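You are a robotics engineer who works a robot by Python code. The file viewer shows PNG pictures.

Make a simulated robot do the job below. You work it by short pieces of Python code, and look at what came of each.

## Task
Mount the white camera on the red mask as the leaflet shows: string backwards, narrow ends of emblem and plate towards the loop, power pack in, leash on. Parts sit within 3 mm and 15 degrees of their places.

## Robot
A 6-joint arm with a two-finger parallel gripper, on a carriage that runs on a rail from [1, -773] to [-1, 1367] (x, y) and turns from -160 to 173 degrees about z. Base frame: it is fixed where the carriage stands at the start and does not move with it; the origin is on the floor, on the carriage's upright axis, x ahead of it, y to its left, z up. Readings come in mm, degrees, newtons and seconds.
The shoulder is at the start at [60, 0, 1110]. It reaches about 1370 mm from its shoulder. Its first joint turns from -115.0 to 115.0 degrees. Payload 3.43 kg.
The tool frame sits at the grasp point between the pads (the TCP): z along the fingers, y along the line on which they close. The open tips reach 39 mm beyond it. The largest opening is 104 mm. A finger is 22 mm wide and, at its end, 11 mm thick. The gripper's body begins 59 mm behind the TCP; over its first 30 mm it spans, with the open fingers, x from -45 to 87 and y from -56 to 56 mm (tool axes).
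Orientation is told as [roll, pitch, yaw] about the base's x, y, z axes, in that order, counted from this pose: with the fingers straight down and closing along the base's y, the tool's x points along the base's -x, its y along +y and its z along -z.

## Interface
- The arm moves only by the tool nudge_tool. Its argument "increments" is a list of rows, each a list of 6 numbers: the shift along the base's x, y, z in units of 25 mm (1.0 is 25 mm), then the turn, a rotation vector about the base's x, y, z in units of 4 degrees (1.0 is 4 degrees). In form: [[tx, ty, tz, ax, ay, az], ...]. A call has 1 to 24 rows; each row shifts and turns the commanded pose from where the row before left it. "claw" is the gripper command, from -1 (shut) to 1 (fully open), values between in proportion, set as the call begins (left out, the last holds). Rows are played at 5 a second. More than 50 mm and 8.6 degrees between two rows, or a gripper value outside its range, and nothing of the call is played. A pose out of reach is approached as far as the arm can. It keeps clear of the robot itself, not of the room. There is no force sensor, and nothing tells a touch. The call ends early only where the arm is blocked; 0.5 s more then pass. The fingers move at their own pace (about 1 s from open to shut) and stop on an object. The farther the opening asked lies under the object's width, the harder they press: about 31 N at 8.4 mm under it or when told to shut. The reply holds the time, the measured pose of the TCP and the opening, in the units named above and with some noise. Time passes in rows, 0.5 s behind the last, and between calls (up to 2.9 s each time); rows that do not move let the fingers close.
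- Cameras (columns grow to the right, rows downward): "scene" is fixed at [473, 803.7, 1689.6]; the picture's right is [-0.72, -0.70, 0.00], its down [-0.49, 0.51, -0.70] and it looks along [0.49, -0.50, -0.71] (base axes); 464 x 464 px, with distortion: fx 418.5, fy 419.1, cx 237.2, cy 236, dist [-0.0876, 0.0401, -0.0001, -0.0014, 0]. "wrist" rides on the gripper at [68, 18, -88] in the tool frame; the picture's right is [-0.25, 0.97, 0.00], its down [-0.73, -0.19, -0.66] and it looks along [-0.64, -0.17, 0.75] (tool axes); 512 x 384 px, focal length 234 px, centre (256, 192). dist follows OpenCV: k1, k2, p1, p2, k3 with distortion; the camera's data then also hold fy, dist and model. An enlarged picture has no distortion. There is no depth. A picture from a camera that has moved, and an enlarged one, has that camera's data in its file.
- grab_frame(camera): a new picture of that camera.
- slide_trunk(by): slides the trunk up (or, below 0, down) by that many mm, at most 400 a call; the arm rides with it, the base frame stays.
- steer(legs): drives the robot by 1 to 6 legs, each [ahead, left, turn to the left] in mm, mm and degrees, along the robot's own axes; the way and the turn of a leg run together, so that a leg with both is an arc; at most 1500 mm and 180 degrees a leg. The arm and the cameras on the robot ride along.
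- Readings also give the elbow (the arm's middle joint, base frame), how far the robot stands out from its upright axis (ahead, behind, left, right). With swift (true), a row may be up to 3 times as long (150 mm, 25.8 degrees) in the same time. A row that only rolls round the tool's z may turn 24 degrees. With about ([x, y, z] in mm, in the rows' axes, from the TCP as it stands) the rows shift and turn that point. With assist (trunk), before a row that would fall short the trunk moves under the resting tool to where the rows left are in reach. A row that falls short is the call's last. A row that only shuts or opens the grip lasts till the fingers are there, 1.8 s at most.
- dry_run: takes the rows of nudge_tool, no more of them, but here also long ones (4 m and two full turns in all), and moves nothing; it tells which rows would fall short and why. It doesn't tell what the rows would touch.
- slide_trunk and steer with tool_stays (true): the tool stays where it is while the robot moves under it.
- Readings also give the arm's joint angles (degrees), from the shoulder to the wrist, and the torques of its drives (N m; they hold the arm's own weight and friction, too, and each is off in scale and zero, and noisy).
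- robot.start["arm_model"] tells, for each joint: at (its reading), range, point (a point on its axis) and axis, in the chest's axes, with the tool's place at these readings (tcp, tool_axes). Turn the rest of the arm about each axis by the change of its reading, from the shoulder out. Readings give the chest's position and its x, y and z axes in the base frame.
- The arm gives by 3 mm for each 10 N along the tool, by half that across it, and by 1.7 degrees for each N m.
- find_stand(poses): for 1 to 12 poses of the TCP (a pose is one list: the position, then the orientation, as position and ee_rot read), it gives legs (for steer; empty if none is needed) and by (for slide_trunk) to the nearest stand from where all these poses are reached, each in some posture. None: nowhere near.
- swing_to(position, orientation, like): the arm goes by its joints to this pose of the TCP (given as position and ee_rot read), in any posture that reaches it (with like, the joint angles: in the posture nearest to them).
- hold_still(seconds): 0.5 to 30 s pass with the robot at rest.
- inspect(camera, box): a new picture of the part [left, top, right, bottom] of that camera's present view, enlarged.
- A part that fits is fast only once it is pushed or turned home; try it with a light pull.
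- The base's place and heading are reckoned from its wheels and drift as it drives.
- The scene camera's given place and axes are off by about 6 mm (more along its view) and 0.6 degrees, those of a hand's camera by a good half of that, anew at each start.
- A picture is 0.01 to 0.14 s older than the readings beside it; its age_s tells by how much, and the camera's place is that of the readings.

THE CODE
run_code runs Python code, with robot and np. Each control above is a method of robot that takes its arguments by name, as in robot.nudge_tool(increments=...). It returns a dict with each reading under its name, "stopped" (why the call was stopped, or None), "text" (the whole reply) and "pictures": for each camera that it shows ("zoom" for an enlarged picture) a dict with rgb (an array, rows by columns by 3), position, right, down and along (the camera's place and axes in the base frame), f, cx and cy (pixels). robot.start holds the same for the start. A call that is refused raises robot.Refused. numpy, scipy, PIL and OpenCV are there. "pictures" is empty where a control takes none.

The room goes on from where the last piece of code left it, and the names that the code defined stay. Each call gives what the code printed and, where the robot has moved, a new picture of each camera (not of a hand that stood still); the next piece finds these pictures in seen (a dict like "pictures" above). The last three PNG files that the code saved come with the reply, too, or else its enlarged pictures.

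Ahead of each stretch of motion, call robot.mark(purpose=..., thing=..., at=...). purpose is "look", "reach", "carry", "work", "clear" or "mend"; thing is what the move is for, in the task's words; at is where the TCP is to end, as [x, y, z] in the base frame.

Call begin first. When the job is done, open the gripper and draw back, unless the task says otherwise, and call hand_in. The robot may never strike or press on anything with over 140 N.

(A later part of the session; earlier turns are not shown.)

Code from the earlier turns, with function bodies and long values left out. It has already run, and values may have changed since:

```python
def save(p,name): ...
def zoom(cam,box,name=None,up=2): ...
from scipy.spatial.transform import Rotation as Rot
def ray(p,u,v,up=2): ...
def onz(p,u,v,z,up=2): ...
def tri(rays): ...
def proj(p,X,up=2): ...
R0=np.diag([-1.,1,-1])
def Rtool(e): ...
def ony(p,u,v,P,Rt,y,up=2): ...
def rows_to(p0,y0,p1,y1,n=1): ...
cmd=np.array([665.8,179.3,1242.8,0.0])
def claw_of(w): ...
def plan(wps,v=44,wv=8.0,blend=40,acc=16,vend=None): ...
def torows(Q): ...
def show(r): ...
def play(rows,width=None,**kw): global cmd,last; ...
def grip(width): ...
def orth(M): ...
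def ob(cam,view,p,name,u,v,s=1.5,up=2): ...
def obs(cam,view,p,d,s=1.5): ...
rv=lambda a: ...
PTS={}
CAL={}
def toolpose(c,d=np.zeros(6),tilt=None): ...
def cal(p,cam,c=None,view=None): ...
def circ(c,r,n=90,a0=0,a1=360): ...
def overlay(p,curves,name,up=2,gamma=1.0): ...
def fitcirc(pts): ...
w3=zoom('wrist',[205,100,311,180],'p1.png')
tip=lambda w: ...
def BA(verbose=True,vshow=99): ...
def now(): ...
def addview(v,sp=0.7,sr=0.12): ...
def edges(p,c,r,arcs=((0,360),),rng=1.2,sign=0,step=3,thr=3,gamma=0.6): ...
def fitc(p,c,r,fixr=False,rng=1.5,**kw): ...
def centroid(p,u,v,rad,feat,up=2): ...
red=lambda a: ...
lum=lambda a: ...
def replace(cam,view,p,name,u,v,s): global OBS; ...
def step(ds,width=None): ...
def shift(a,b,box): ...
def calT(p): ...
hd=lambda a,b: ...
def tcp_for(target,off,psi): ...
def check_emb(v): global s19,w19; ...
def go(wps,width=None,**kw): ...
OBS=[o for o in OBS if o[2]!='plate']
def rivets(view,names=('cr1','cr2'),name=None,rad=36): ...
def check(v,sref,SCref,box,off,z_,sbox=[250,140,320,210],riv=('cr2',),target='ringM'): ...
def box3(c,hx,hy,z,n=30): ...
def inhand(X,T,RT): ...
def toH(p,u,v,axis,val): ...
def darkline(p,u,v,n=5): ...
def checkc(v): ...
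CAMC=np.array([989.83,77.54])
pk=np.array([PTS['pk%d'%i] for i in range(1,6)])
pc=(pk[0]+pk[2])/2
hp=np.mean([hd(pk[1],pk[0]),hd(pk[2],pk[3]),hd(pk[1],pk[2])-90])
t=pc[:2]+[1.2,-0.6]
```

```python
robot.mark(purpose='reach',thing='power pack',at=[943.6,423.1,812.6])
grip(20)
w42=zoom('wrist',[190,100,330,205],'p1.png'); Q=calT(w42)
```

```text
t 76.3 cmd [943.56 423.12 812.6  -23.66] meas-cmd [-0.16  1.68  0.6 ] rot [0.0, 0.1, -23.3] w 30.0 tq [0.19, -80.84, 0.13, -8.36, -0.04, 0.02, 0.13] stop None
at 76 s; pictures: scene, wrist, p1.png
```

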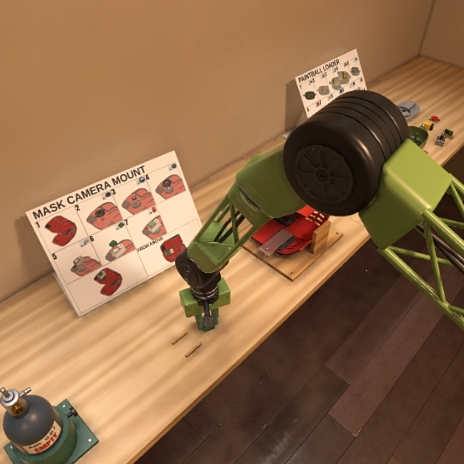

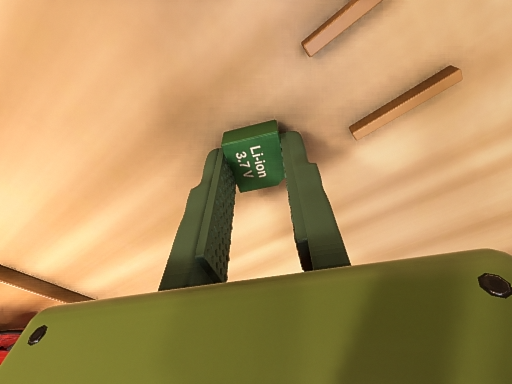

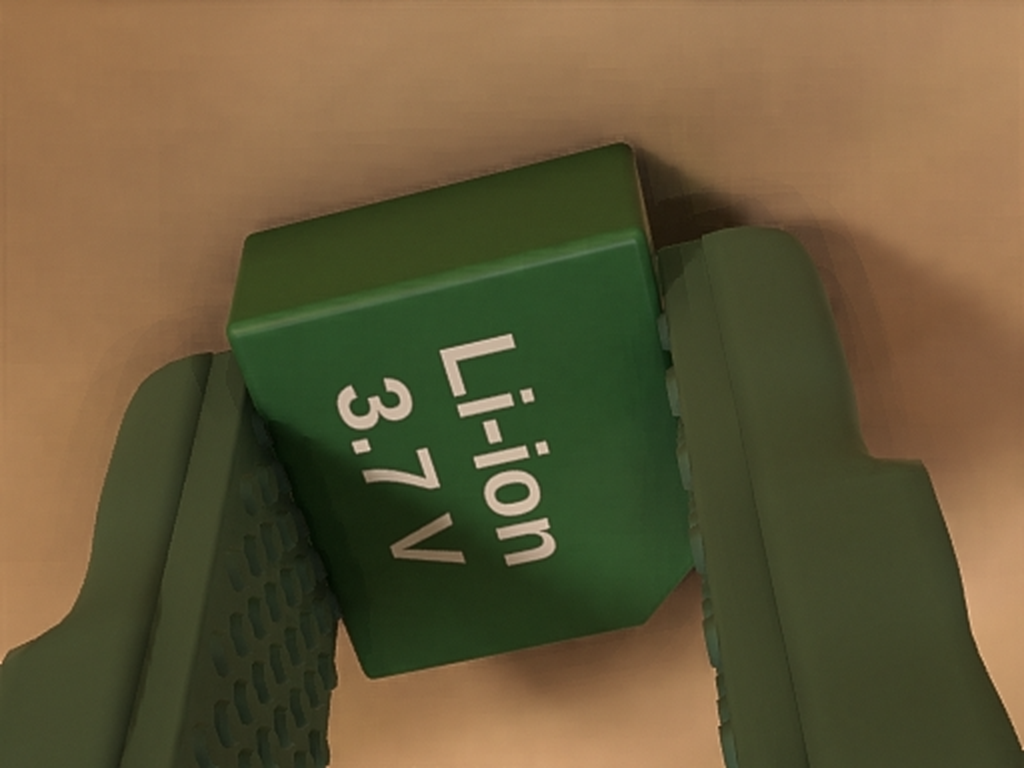

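```python
for z_ in (-17.5,-18.3,-19):
    L=np.array([onz(Q,*q,z_) for q in[(233,345),(362,666)]]); Rr=onz(Q,652,270,z_); Re=np.array([onz(Q,*q,z_) for q in[(300,310),(600,238)]]); Fr=np.array([onz(Q,*q,z_) for q in[(390,676),(630,627)]])
    print(z_,'left',L[:,1],'right',Rr[1],'rear',Re[:,0],'front',Fr[:,0],'bottom rear',[round(onz(Q,*q,z_-14)[0],2) for q in[(300,222),(590,150)]])
kz=-18.3; kT=np.array([(onz(Q,450,274,kz)[0]+onz(Q,510,651,kz)[0])/2,0,0]); print(kT)
psi=-90.0; BAY=CAMC+[0,11.0]; t=tcp_for(BAY,kT,psi)+[0.9,-0.2]; print(t)
robot.mark(purpose='carry',thing='power pack',at=[float(t[0]),float(t[1]),1094])
r=go([[943.56,423.12,890,hp],[970,250,1125,-65],[*t,1135,psi],[*t,1094,psi]],vend=9,blend=[55,90,30])
w43=zoom('wrist',[170,60,350,200],'p1.png')
s43=zoom('scene',[250,128,325,203],'p2.png')
```

```text
-17.5 left [-14.61 -14.77] right 14.779706074978897 rear [-16.6  -16.63] front [17.07 16.95] bottom rear [np.float64(-16.48), np.float64(-16.49)]
-18.3 left [-14.86 -15.02] right 14.756653417081377 rear [-16.19 -16.22] front [17.74 17.62] bottom rear [np.float64(-16.11), np.float64(-16.13)]
-19 left [-15.07 -15.24] right 14.736482341421047 rear [-15.83 -15.87] front [18.32 18.2 ] bottom rear [np.float64(-15.8), np.float64(-15.81)]
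[0.71 0.   0.  ]
[990.73  89.05]
16 rows False
t 80.0 cmd [ 990.73   89.05 1094.    -90.  ] meas-cmd [-1.43  0.05  0.9 ] rot [0.0, 0.1, -89.7] w 30.0 tq [0.16, -78.06, 0.26, -14.21, -0.13, -0.05, 0.25] stop None
at 80 s; pictures: scene, wrist, p1.png, p2.png
```

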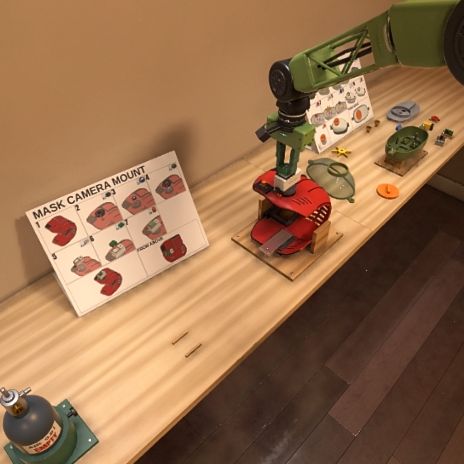

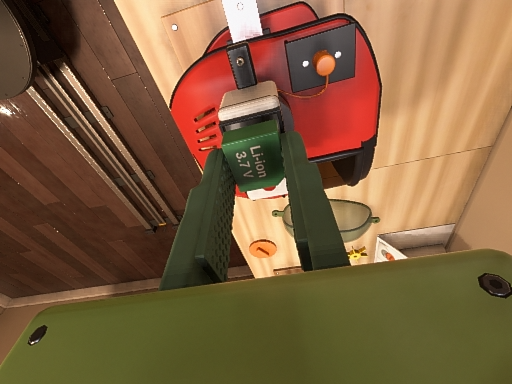

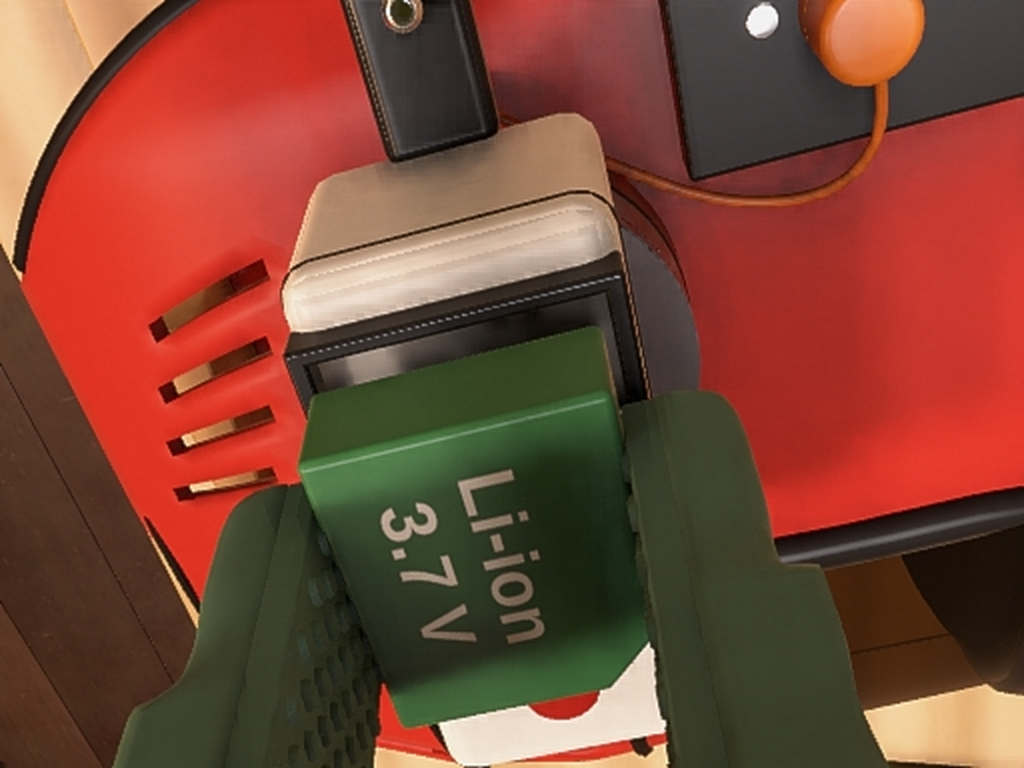

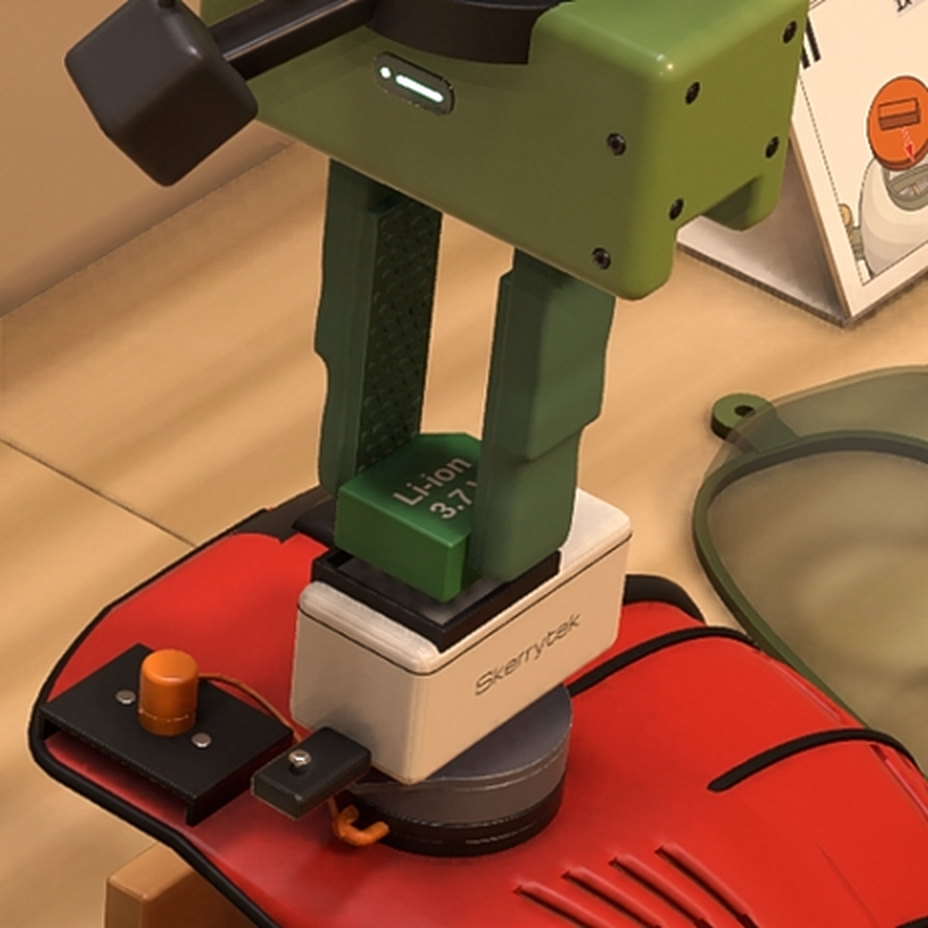

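```python
addview(43); rivets(43,('cr2',),rad=30)
w43p=zoom('wrist',[200,30,286,94],'p3.png')
SC43=dict(Te1=(692,93),Te2=(789,31),Te3=(676,209),Te4=(771,147),Ts3=(616,143),Ts4=(601,259)); obs('s',43,s43,SC43,1)
s43b=zoom('scene',[268,160,308,200])
obs('w',43,w43,dict(mRL=(625,273),mRR=(284,359)),1.5); obs('s',43,s43,dict(mRL=(313,558),mRR=(443,628)),1.5)
BA(['mRL','mRR','ringM'],1); T,RT=CAL['TP'][43]; print(T,Rot.from_matrix(RT@R0.T).as_euler('xyz',degrees=True))
W43=cal(w43,'w',view=43); S43=cal(s43b,'s'); zr_=1058.6
print('inner rim',onz(W43,304,367,zr_),onz(W43,607,292,zr_),'outer',onz(W43,284,359,zr_),onz(W43,625,273,zr_))
e=inhand(kT+[0,0,kz-14],T,RT)[0]; print('pack bottom',e,BAY-e[:2])
cur=[box3(BAY,17.6,19.3,zr_),box3(BAY,15.5,17.4,zr_),inhand(box3(kT,16.9,14.95,kz),T,RT),inhand(box3(kT,16.9,14.95,kz-14),T,RT)]
overlay(W43,cur,'p1.png',gamma=0.55); overlay(S43,cur,'p2.png',gamma=0.55)
```

```text
cr2 [507.62 380.95  33.42] tool true-read [ 0.27 -0.34  0.  ]
scene [ 3.1   3.02  3.22 -0.71 -0.26 -0.27] mount [ 1.09 -0.28 -0.02 -0.16 -0.12  0.08] sd [0.33 0.28 0.68 0.11 0.14 0.07] 
finger [-0.43  0.7   0.03 -0.  ] tilt [-0.04  0.06] rms 0.41527417085853835
view 43 true-prior [ 0.1  -0.36  0.28  0.06 -0.04  0.01] true-cmd [-1.33 -0.3   1.18] prior-cmd [-1.43  0.05  0.9 ]
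mRL [1007.36  107.87 1059.24] [0.26 0.38 0.84]
mRR [ 972.14  108.   1059.76] [0.27 0.35 0.79]
ringM [ 989.67   77.46 1004.34] [0.2  0.23 0.69]
[ 989.4    88.74 1095.18] [  0.     0.12 -89.69]
inner rim [ 973.49  106.16 1058.6 ] [1005.31  106.19 1058.6 ] outer [ 971.8   107.51 1058.6 ] [1007.39  107.64 1058.6 ]
pack bottom [ 989.41   88.11 1062.88] [0.42 0.43]
at 80 s; pictures: p3.png, p1.png, p2.png
```

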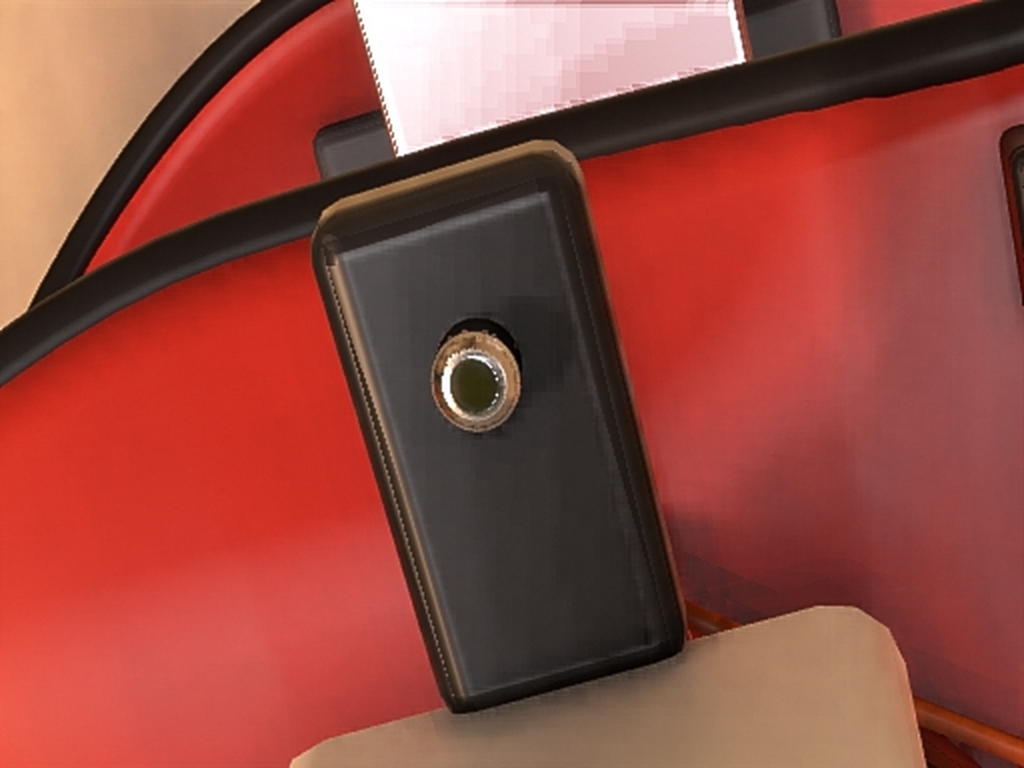

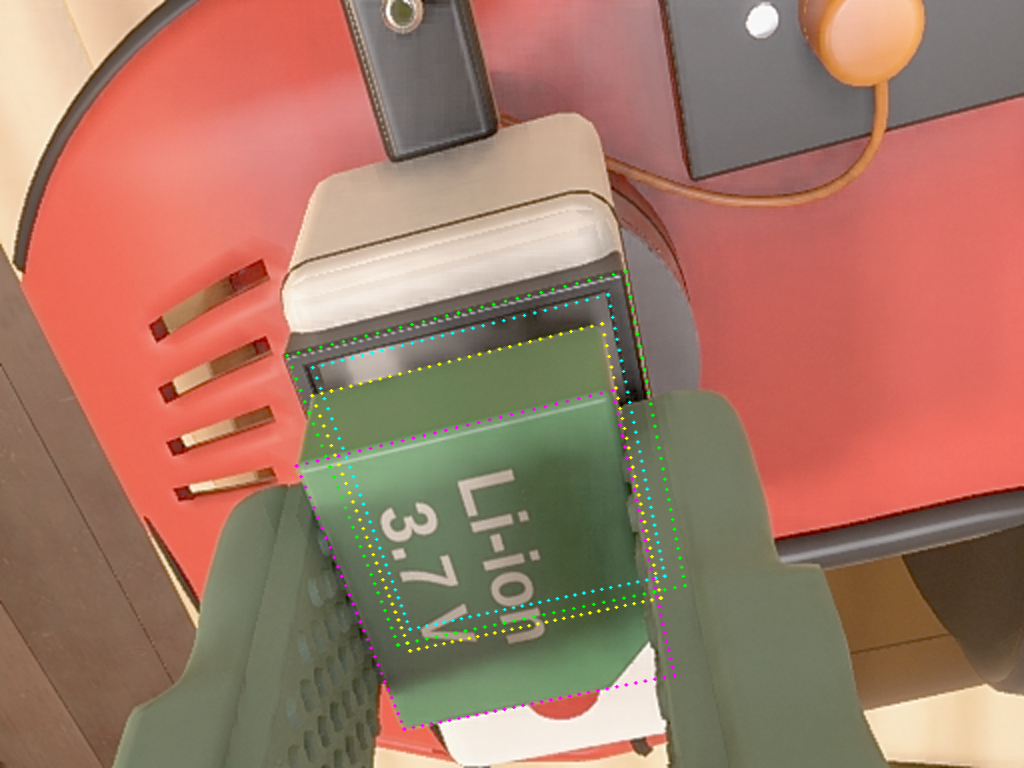

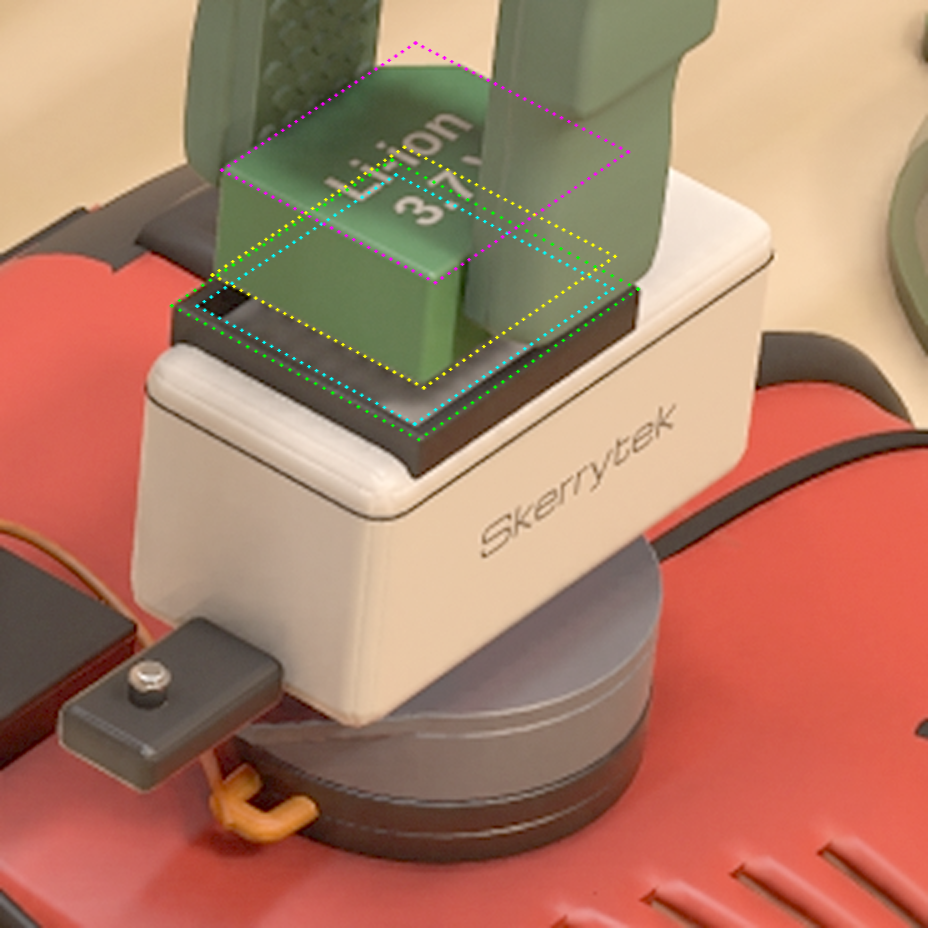

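```python
BAY=np.array([989.7,88.6])
def checkp(v):
    s=zoom('scene',[250,128,325,203]); w_=zoom('wrist',[170,60,350,200]); addview(v,0.8,0.12); rivets(v,('cr2',),rad=30)
    sh=shift(s43,s,(580,60,810,290)); obs('s',v,s,{k:np.array(q)+sh for k,q in SC43.items()},1)
    print(sh,'in hand',shift(w43,w_,(360,440,600,680)))
    BA([],1); T,RT=CAL['TP'][v]; e=inhand(kT+[0,0,kz-14],T,RT)[0]
    print('TCP',T,'bottom',e,'target-bottom',BAY-e[:2]); overlay(cal(w_,'w',view=v),[],'p1.png',gamma=0.6); return s,w_
robot.mark(purpose='carry',thing='power pack',at=[991,89.5,1086])
r=step([(0.3,0.45,-1.5),(0,0,-1.5)])
s44,w44=checkp(44)
```

```text
t 80.7 cmd [ 991.03   89.5  1091.    -90.  ] meas-cmd [-0.73  0.6   0.6 ] rot [0.0, 0.1, -89.7] w 30.0 tq [-0.24, -78.81, 0.09, -14.47, 0.02, -0.07, 0.21] stop None
cr2 [521.75 385.51  32.95] tool true-read [-0.2  -0.06  0.  ]
[-0.93  1.31] in hand [0.03 0.01]
scene [ 3.45  2.99  3.18 -0.72 -0.25 -0.28] mount [ 1.05 -0.3  -0.05 -0.17 -0.1   0.07] sd [0.33 0.28 0.68 0.11 0.14 0.07] 
finger [-0.43  0.7   0.03 -0.  ] tilt [-0.04  0.07] rms 0.41701530475914156
view 44 true-prior [-0.89  0.01  3.57  0.45 -0.12  0.16] true-cmd [-1.62  0.62  4.17] prior-cmd [-0.73  0.6   0.6 ]
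TCP [ 989.41   90.11 1095.17] bottom [ 989.46   89.69 1062.86] target-bottom [ 0.24 -1.09]
at 81 s; pictures: scene, wrist, p1.png
```

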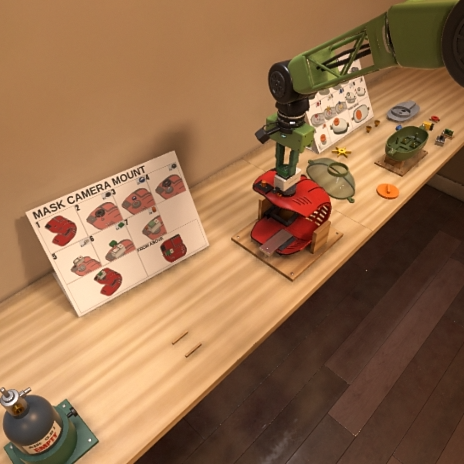

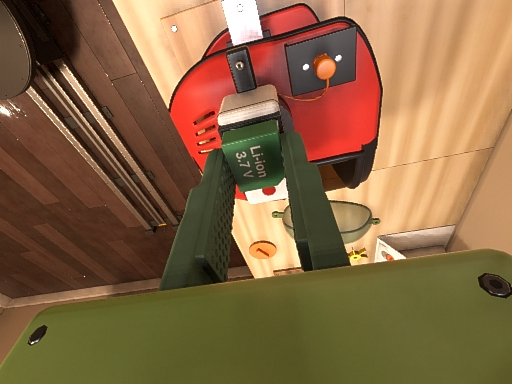

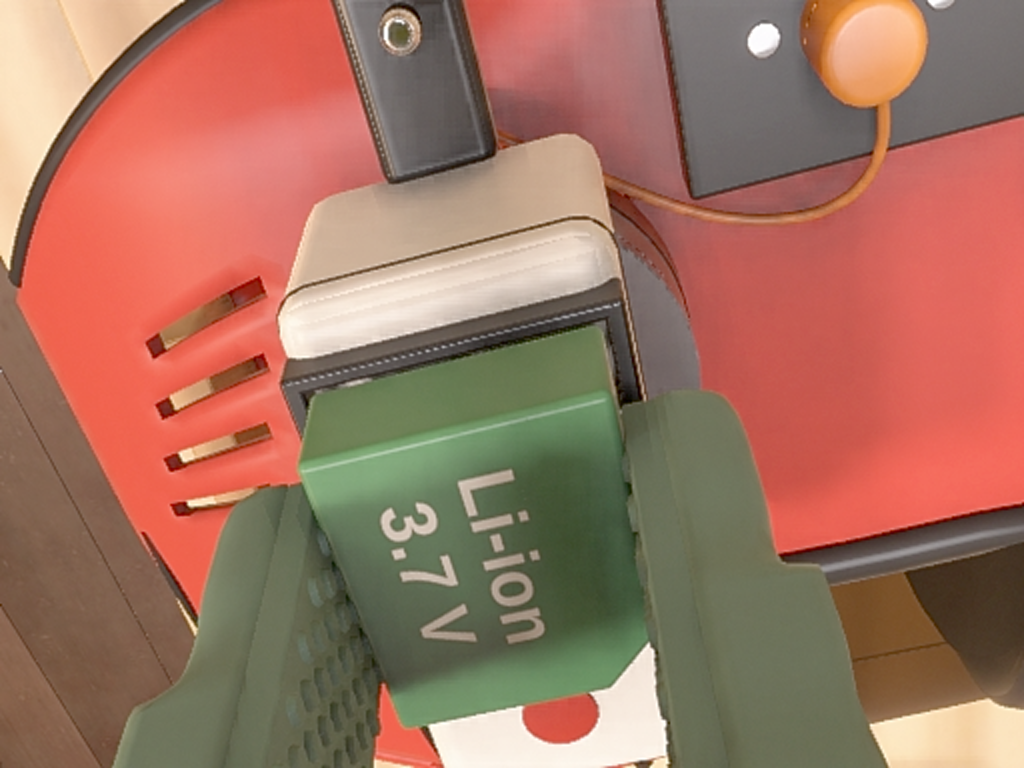

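```python
def rescene(v,s):
    global OBS
    OBS=[o for o in OBS if not(o[0]=='s' and o[1]==v)]
    sh=shift(s43,s,(596,70,712,274)); obs('s',v,s,{k:np.array(SC43[k])+sh for k in('Te1','Te3','Ts3','Ts4')},1); print(sh)
def donep(v,w_):
    a=shift(w43,w_,(480,190,620,300)); b=shift(w43,w_,(270,250,360,370)); print(a,b)
    BA([],1); T,RT=CAL['TP'][v]; e=inhand(kT+[0,0,kz-14],T,RT)[0]
    print('TCP',T,'bottom',e,'target-bottom',BAY-e[:2]); W=cal(w_,'w',view=v)
    overlay(W,[box3(BAY,17.6,19.3,1059.3),inhand(box3(kT,16.9,14.95,kz-14),T,RT)],'p1.png',gamma=0.55)
rescene(44,s44); donep(44,w44)
```

```text
[-8.28 15.01]
[-0.46 26.11] [-3.67 26.3 ]
scene [ 3.23  2.98  3.22 -0.71 -0.26 -0.28] mount [ 1.07 -0.29 -0.03 -0.16 -0.11  0.07] sd [0.33 0.28 0.68 0.11 0.14 0.07] 
finger [-0.43  0.7   0.03 -0.  ] tilt [-0.04  0.06] rms 0.41528534149284757
view 44 true-prior [-0.32 -0.07  0.63  0.09 -0.02  0.04] true-cmd [-1.05  0.53  1.23] prior-cmd [-0.73  0.6   0.6 ]
TCP [ 989.98   90.03 1092.23] bottom [ 989.97   89.41 1059.93] target-bottom [-0.27 -0.81]
at 81 s; pictures: p1.png
```

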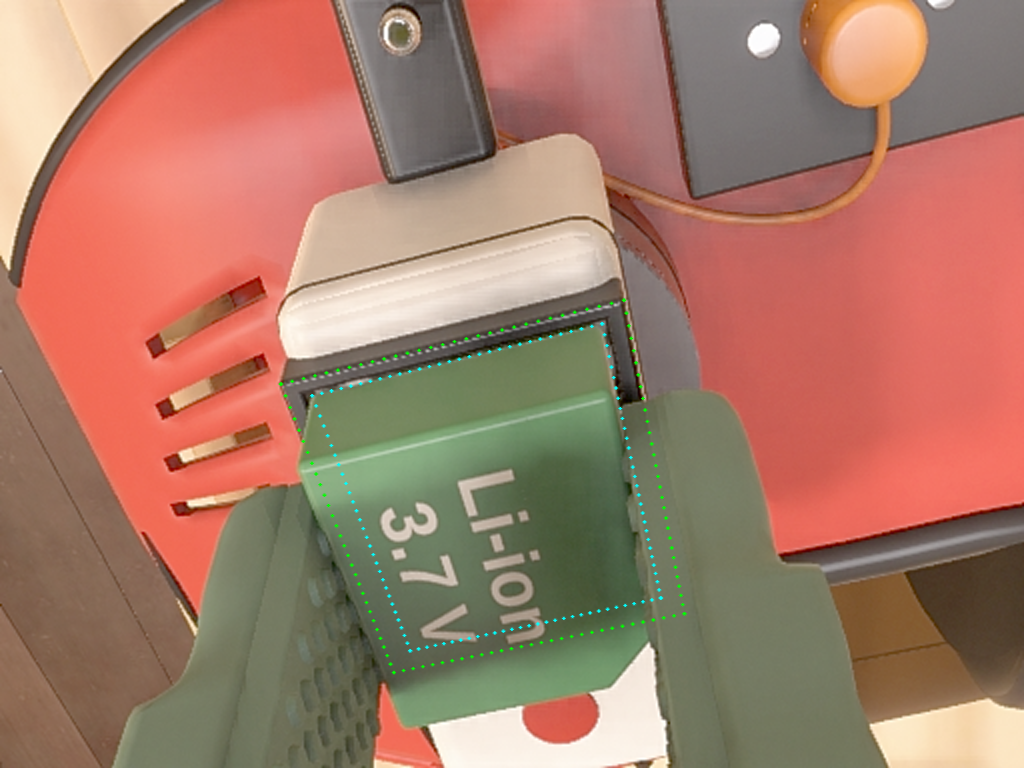

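```python
def checkp(v):
    s=zoom('scene',[250,128,325,203]); w_=zoom('wrist',[170,60,350,200]); addview(v,0.8,0.12); rivets(v,('cr2',),rad=30)
    print('in hand',shift(w43,w_,(360,440,600,680))); rescene(v,s); donep(v,w_); return s,w_
r=step([(-0.25,-0.7,0),(0,0,-1.3),(0,0,-1.6),(0,0,-1.6)])
s45,w45=checkp(45)
```

```text
t 81.7 cmd [ 990.78   88.8  1086.5   -90.  ] meas-cmd [-0.18 -0.6   0.4 ] rot [0.0, 0.1, -89.7] w 30.0 tq [0.14, -76.49, 0.53, -13.47, 0.16, -0.48, 0.2] stop None
cr2 [521.88 397.42  34.02] tool true-read [0.1  0.56 0.  ]
in hand [-0.05  0.03]
[-10.12  32.94]
[-2.51 31.53] [-15.45  34.29]
scene [ 3.3   2.92  3.28 -0.71 -0.25 -0.28] mount [ 1.07 -0.28 -0.04 -0.16 -0.11  0.07] sd [0.33 0.28 0.68 0.11 0.14 0.07] 
finger [-0.43  0.7   0.03 -0.  ] tilt [-0.04  0.07] rms 0.4187313264288548
view 45 true-prior [0.05 0.52 0.55 0.08 0.01 0.03] true-cmd [-0.13 -0.08  0.95] prior-cmd [-0.18 -0.6   0.4 ]
TCP [ 990.65   88.72 1087.45] bottom [ 990.62   88.09 1055.15] target-bottom [-0.92  0.51]
at 82 s; pictures: scene, wrist, p1.png
```

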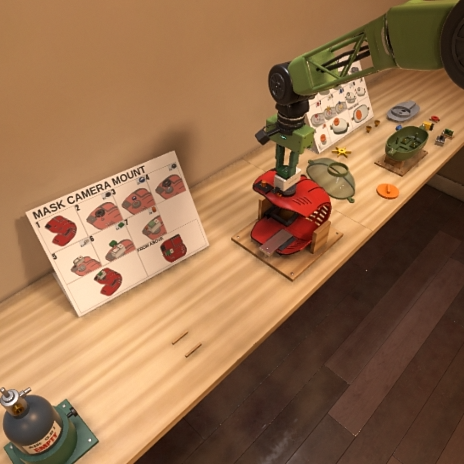

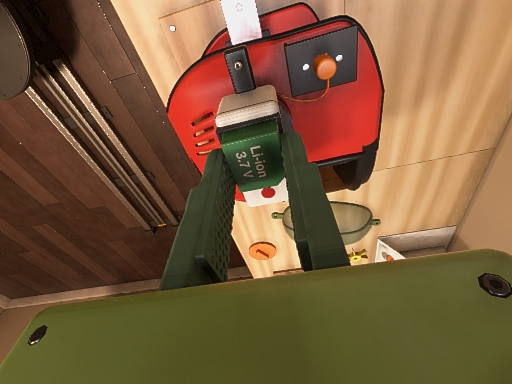

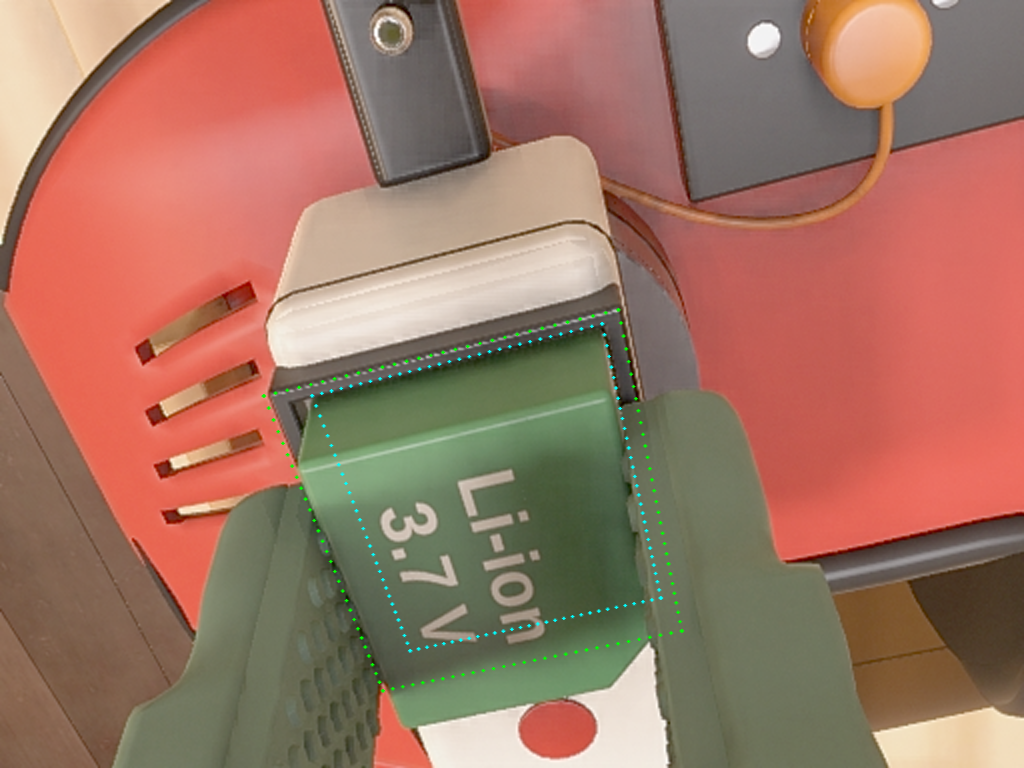

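```python
robot.mark(purpose='work',thing='power pack',at=[990.1,89.1,1082])
r=step([(-0.7,0.3,-1.2),(0,0,-1.6),(0,0,-1.7)])
s46,w46=checkp(46)
z46=CAL['TP'][46][0][2]
robot.mark(purpose='work',thing='power pack',at=[990.1,89.1,float(z46+1.3)])
d=(z46+1.3-cmd[2])/2
r=step([(0,0,d),(0,0,d)])
s47,w47=checkp(47)
```

```text
t 82.4 cmd [ 990.08   89.1  1082.    -90.  ] meas-cmd [-0.18  1.    6.  ] rot [0.2, 0.1, -89.6] w 30.0 tq [1.05, -65.7, 0.73, -8.68, -0.3, 0.54, 0.19] stop None
cr2 [520.23 370.11  33.43] tool true-read [ 0.11 -1.17  0.  ]
in hand [0.01 0.06]
[-6.68 38.11]
[ 3.23 30.24] [-11.36  33.4 ]
scene [ 3.37  2.9   3.43 -0.71 -0.25 -0.28] mount [ 1.06 -0.31 -0.02 -0.17 -0.11  0.07] sd [0.32 0.28 0.68 0.11 0.14 0.07] 
finger [-0.43  0.7   0.03 -0.  ] tilt [-0.04  0.06] rms 0.4234342096029994
view 46 true-prior [-0.05 -1.24 -0.85 -0.03 -0.13 -0.02] true-cmd [-0.23 -0.24  5.15] prior-cmd [-0.18  1.    6.  ]
TCP [ 989.85   88.86 1087.15] bottom [ 989.9    88.17 1054.85] target-bottom [-0.2   0.43]
t 83.0 cmd [ 990.08   89.1  1088.45  -90.  ] meas-cmd [-0.28  1.   -0.35] rot [0.2, 0.1, -89.6] w 30.0 tq [-0.5, -79.62, 0.42, -13.77, 0.16, 0.87, 0.18] stop None
cr2 [509.49 369.45  33.63] tool true-read [ 0.12 -1.12  0.  ]
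in hand [0.02 0.  ]
[-5.39 37.89]
[ 3.27 30.21] [-11.2   33.31]
scene [ 3.45  2.88  3.56 -0.7  -0.24 -0.28] mount [ 1.04 -0.33 -0.02 -0.18 -0.1   0.07] sd [0.32 0.28 0.68 0.11 0.14 0.07] 
finger [-0.43  0.69  0.03 -0.  ] tilt [-0.04  0.06] rms 0.427195378061043
view 47 true-prior [-0.11 -1.22 -0.77 -0.01 -0.16 -0.01] true-cmd [-0.39 -0.22 -1.13] prior-cmd [-0.28  1.   -0.35]
TCP [ 989.69   88.88 1087.33] bottom [ 989.77   88.2  1055.03] target-bottom [-0.07  0.4 ]
at 83 s; pictures: scene, wrist, p1.png
```

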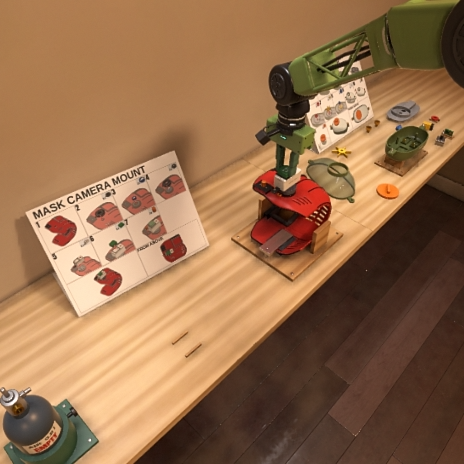

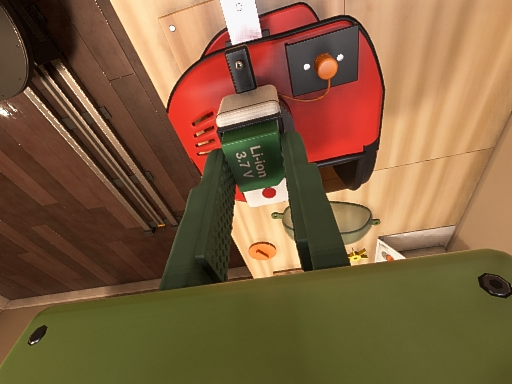

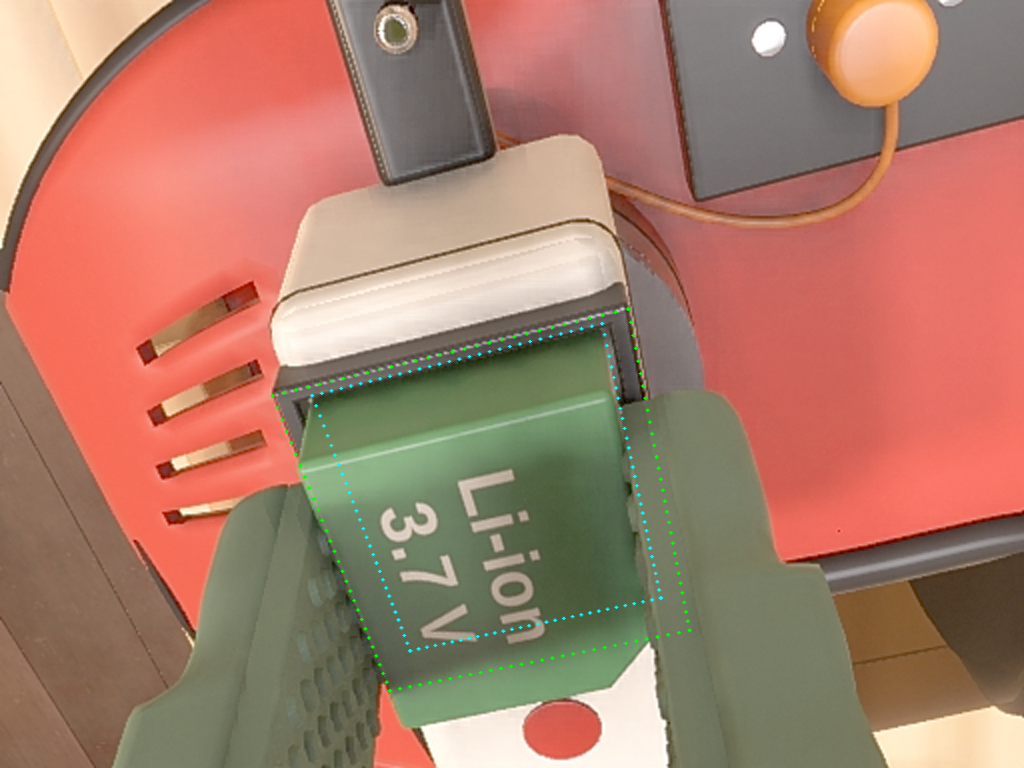

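```python
robot.mark(purpose='work',thing='power pack',at=[990.1,89.1,1089.7])
r=step([(0,0,1.2)])
s48,w48=checkp(48)
s48b=zoom('scene',[268,160,308,200])
w48p=zoom('wrist',[200,30,286,94],'p2.png')
w48c=zoom('wrist',[280,35,366,110],'p3.png')
```

```text
t 83.4 cmd [ 990.08   89.1  1089.65  -90.  ] meas-cmd [-0.18  1.   -1.55] rot [0.1, 0.1, -89.6] w 30.0 tq [-1.73, -85.07, 0.35, -15.11, 0.33, 0.89, 0.2] stop None
cr2 [521.27 369.18  33.56] tool true-read [ 0.   -1.09  0.  ]
in hand [ 0.01 -0.05]
[-5.43 38.54]
[ 3.26 30.21] [-11.22  33.34]
scene [ 3.52  2.87  3.7  -0.7  -0.23 -0.28] mount [ 1.03 -0.36 -0.01 -0.19 -0.1   0.06] sd [0.32 0.28 0.68 0.11 0.14 0.07] 
finger [-0.43  0.69  0.03 -0.  ] tilt [-0.04  0.05] rms 0.4303792290315166
view 48 true-prior [-0.19 -1.21 -0.89 -0.01 -0.15 -0.01] true-cmd [-0.37 -0.21 -2.44] prior-cmd [-0.18  1.   -1.55]
TCP [ 989.71   88.89 1087.21] bottom [ 989.78   88.2  1054.91] target-bottom [-0.08  0.4 ]
at 83 s; pictures: scene, wrist, p1.png, p2.png, p3.png
```

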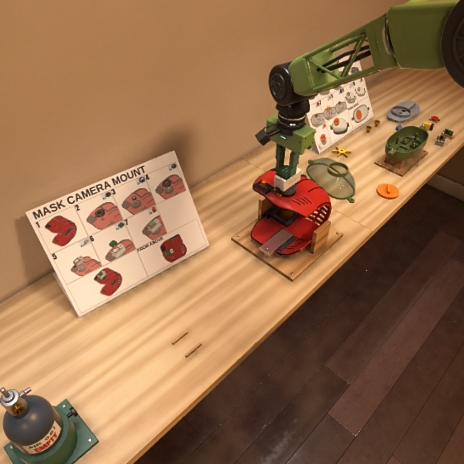

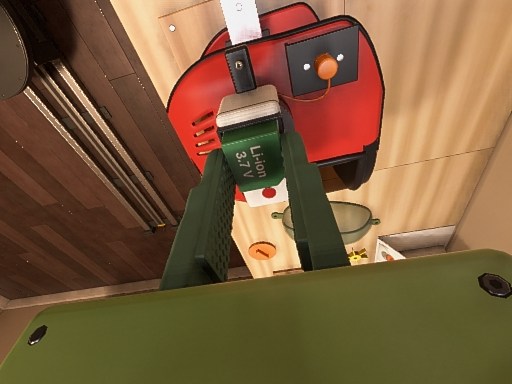

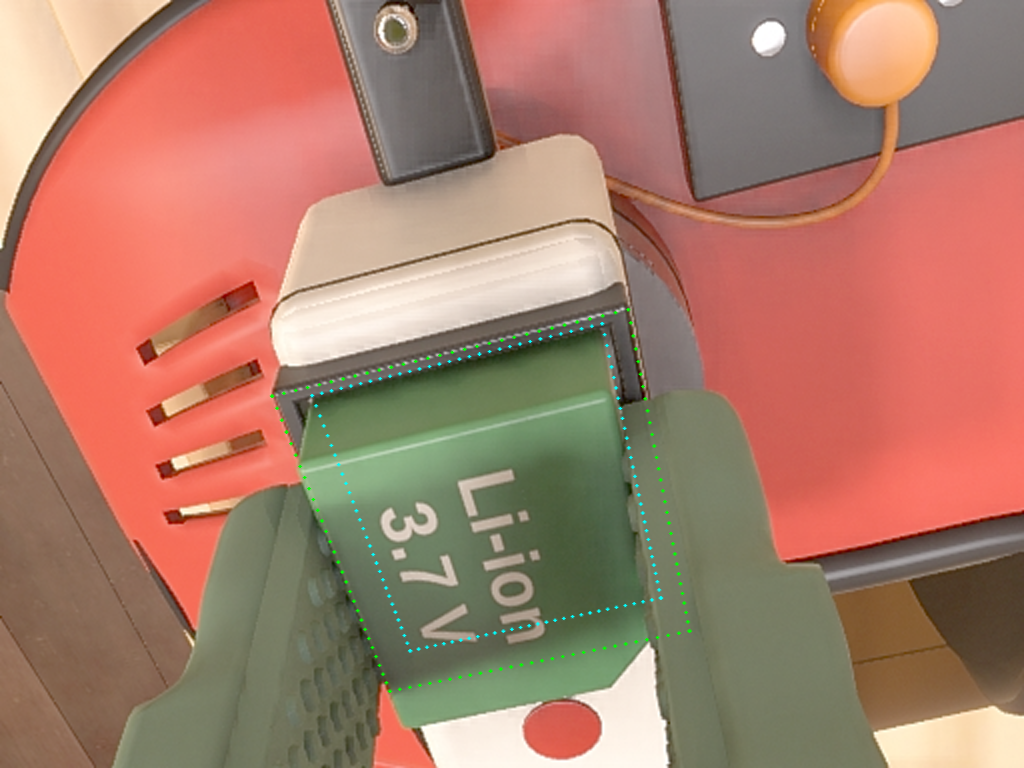

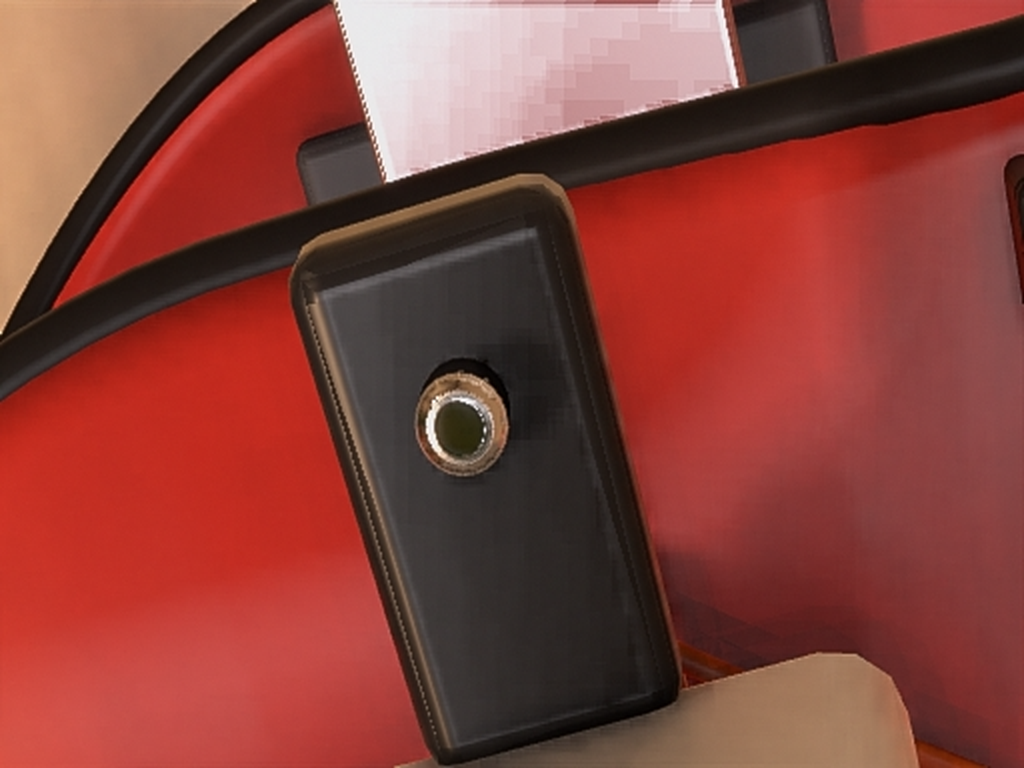

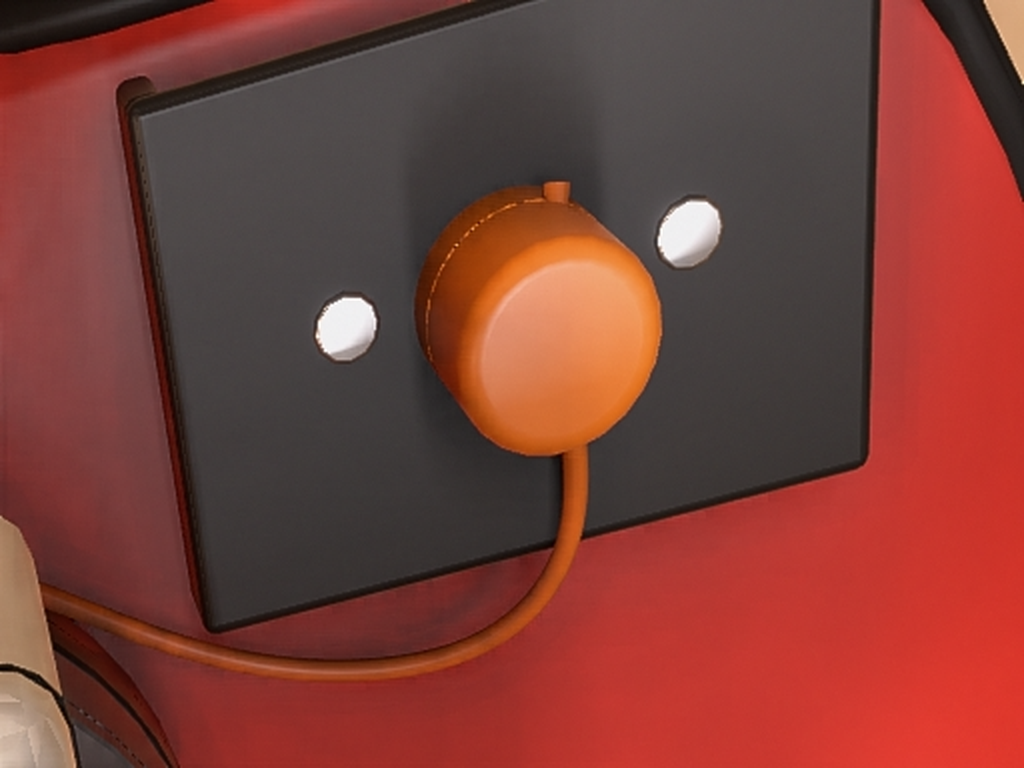

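```python
ob('w',43,w43p,'pin',476,385,2); ob('w',48,w48p,'pin',461,426,2); ob('s',None,s48b,'pin',147,676,1.5)
for n,q in dict(cr2=(347,327),cr1=(689,232)).items():
    c=centroid(w48c,*q,24,lambda a:a.min(2)); replace('w',48,w48c,n,c[0],c[1],2)
BA(['pin','cr1','cr2'],1)
W=cal(w48c,'w',view=48); capc,_=fitc(W,onz(W,562,343,1014.3),6.1,arcs=((-150,20),),fixr=True,rng=1.2)
S=cal(s43,'s'); print(tri([ray(W,*proj(W,capc)),ray(S,169,665)]))
Qw=calT(w3); 
def onx(p,u,v,x):
    o,d=ray(p,u,v); return o+d*(x-o[0])/d[0]
print('finger outer at w=23',onx(Qw,1000,635,-10.6),onx(Qw,940,630,-10.6),onx(calT(seen['wrist']),351*2,266*2,-10.6))
robot.mark(purpose='clear',thing='power pack',at=[990.1,89.1,1104])
grip(38)
t=capc[:2]+[0.7,0]
robot.mark(purpose='reach',thing='leash cap',at=[float(t[0]),float(t[1]),1026.7])
r=go([[990.1,89.1,1112,-90],[*t,1106,-90]],v=26,acc=12,blend=12)
```

```text
scene [ 3.56  2.79  3.79 -0.69 -0.23 -0.28] mount [ 1.04 -0.32 -0.   -0.18 -0.11  0.08] sd [0.32 0.28 0.68 0.11 0.14 0.07] 
finger [-0.43  0.69  0.03 -0.  ] tilt [-0.03  0.06] rms 0.4363891550372435
view 48 true-prior [-0.21 -1.19 -0.78 -0.03 -0.19 -0.07] true-cmd [-0.39 -0.19 -2.34] prior-cmd [-0.18  1.   -1.55]
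cr1 [1052.54  111.56 1000.9 ] [0.19 0.23 0.7 ]
cr2 [1030.58  111.63 1000.94] [0.17 0.2  0.68]
pin [ 989.68  129.36 1028.49] [0.2  0.24 0.71]
  fit [1041.17  110.71 1014.3 ] r 6.10 n 55 med res 0.03
(array([1041.03,  111.15, 1015.46]), [0.13551199164893976, 0.1355119916486857])
finger outer at w=23 [-10.6   24.84   7.39] [-10.6   22.44   6.13] [-10.6   27.88  53.97]
t 84.1 cmd [ 990.08   89.1  1089.65  -90.  ] meas-cmd [0.32 1.1  1.05] rot [0.2, 0.1, -89.6] w 37.9 tq [0.46, -78.3, -0.32, -13.81, 0.02, 0.11, 0.19] stop None
5 rows False
t 85.5 cmd [1041.87  110.71 1106.    -90.  ] meas-cmd [-0.67 -0.31  1.3 ] rot [0.0, -0.1, -89.7] w 37.9 tq [-0.05, -81.15, -0.23, -14.34, -0.04, -0.02, 0.2] stop None
at 85 s; pictures: scene, wrist
```

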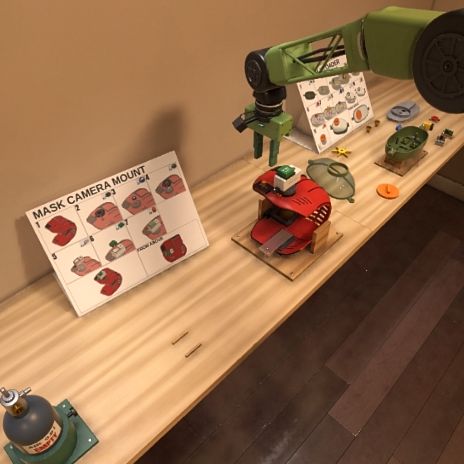

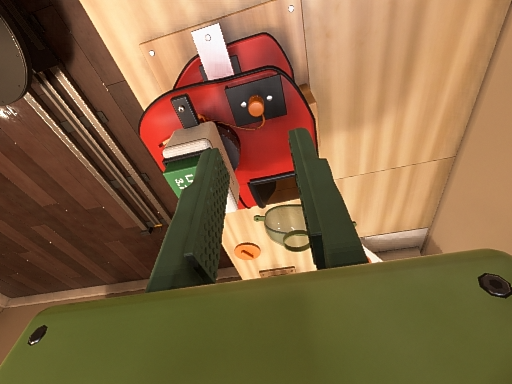

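```python
r=go([[1041.8,110.9,1070,-90],[1041.8,110.9,1026.6,-90]],width=21,v=26,acc=9,vend=6,blend=5)
w50=zoom('wrist',[205,115,311,195],'p1.png')
s50=zoom('scene',[235,145,305,215],'p2.png')
Q=cal(w50,'w',now()); c,_=fitc(Q,[1041.1,110.9,1014.5],6.15,arcs=((-180,0),),rng=2.0); print(c-now()[:3])
```

```text
7 rows False
t 87.2 cmd [1041.8  110.9 1026.6  -90. ] meas-cmd [-2.3 -0.7  0.7] rot [0.0, -0.1, -89.7] w 21.0 tq [-0.24, -82.93, 0.22, -13.23, -0.07, 0.02, 0.23] stop None
  fit [1041.05  111.25 1014.5 ] r 6.12 n 59 med res 0.04
[  1.55   1.05 -12.8 ]
at 87 s; pictures: scene, wrist, p1.png, p2.png
```

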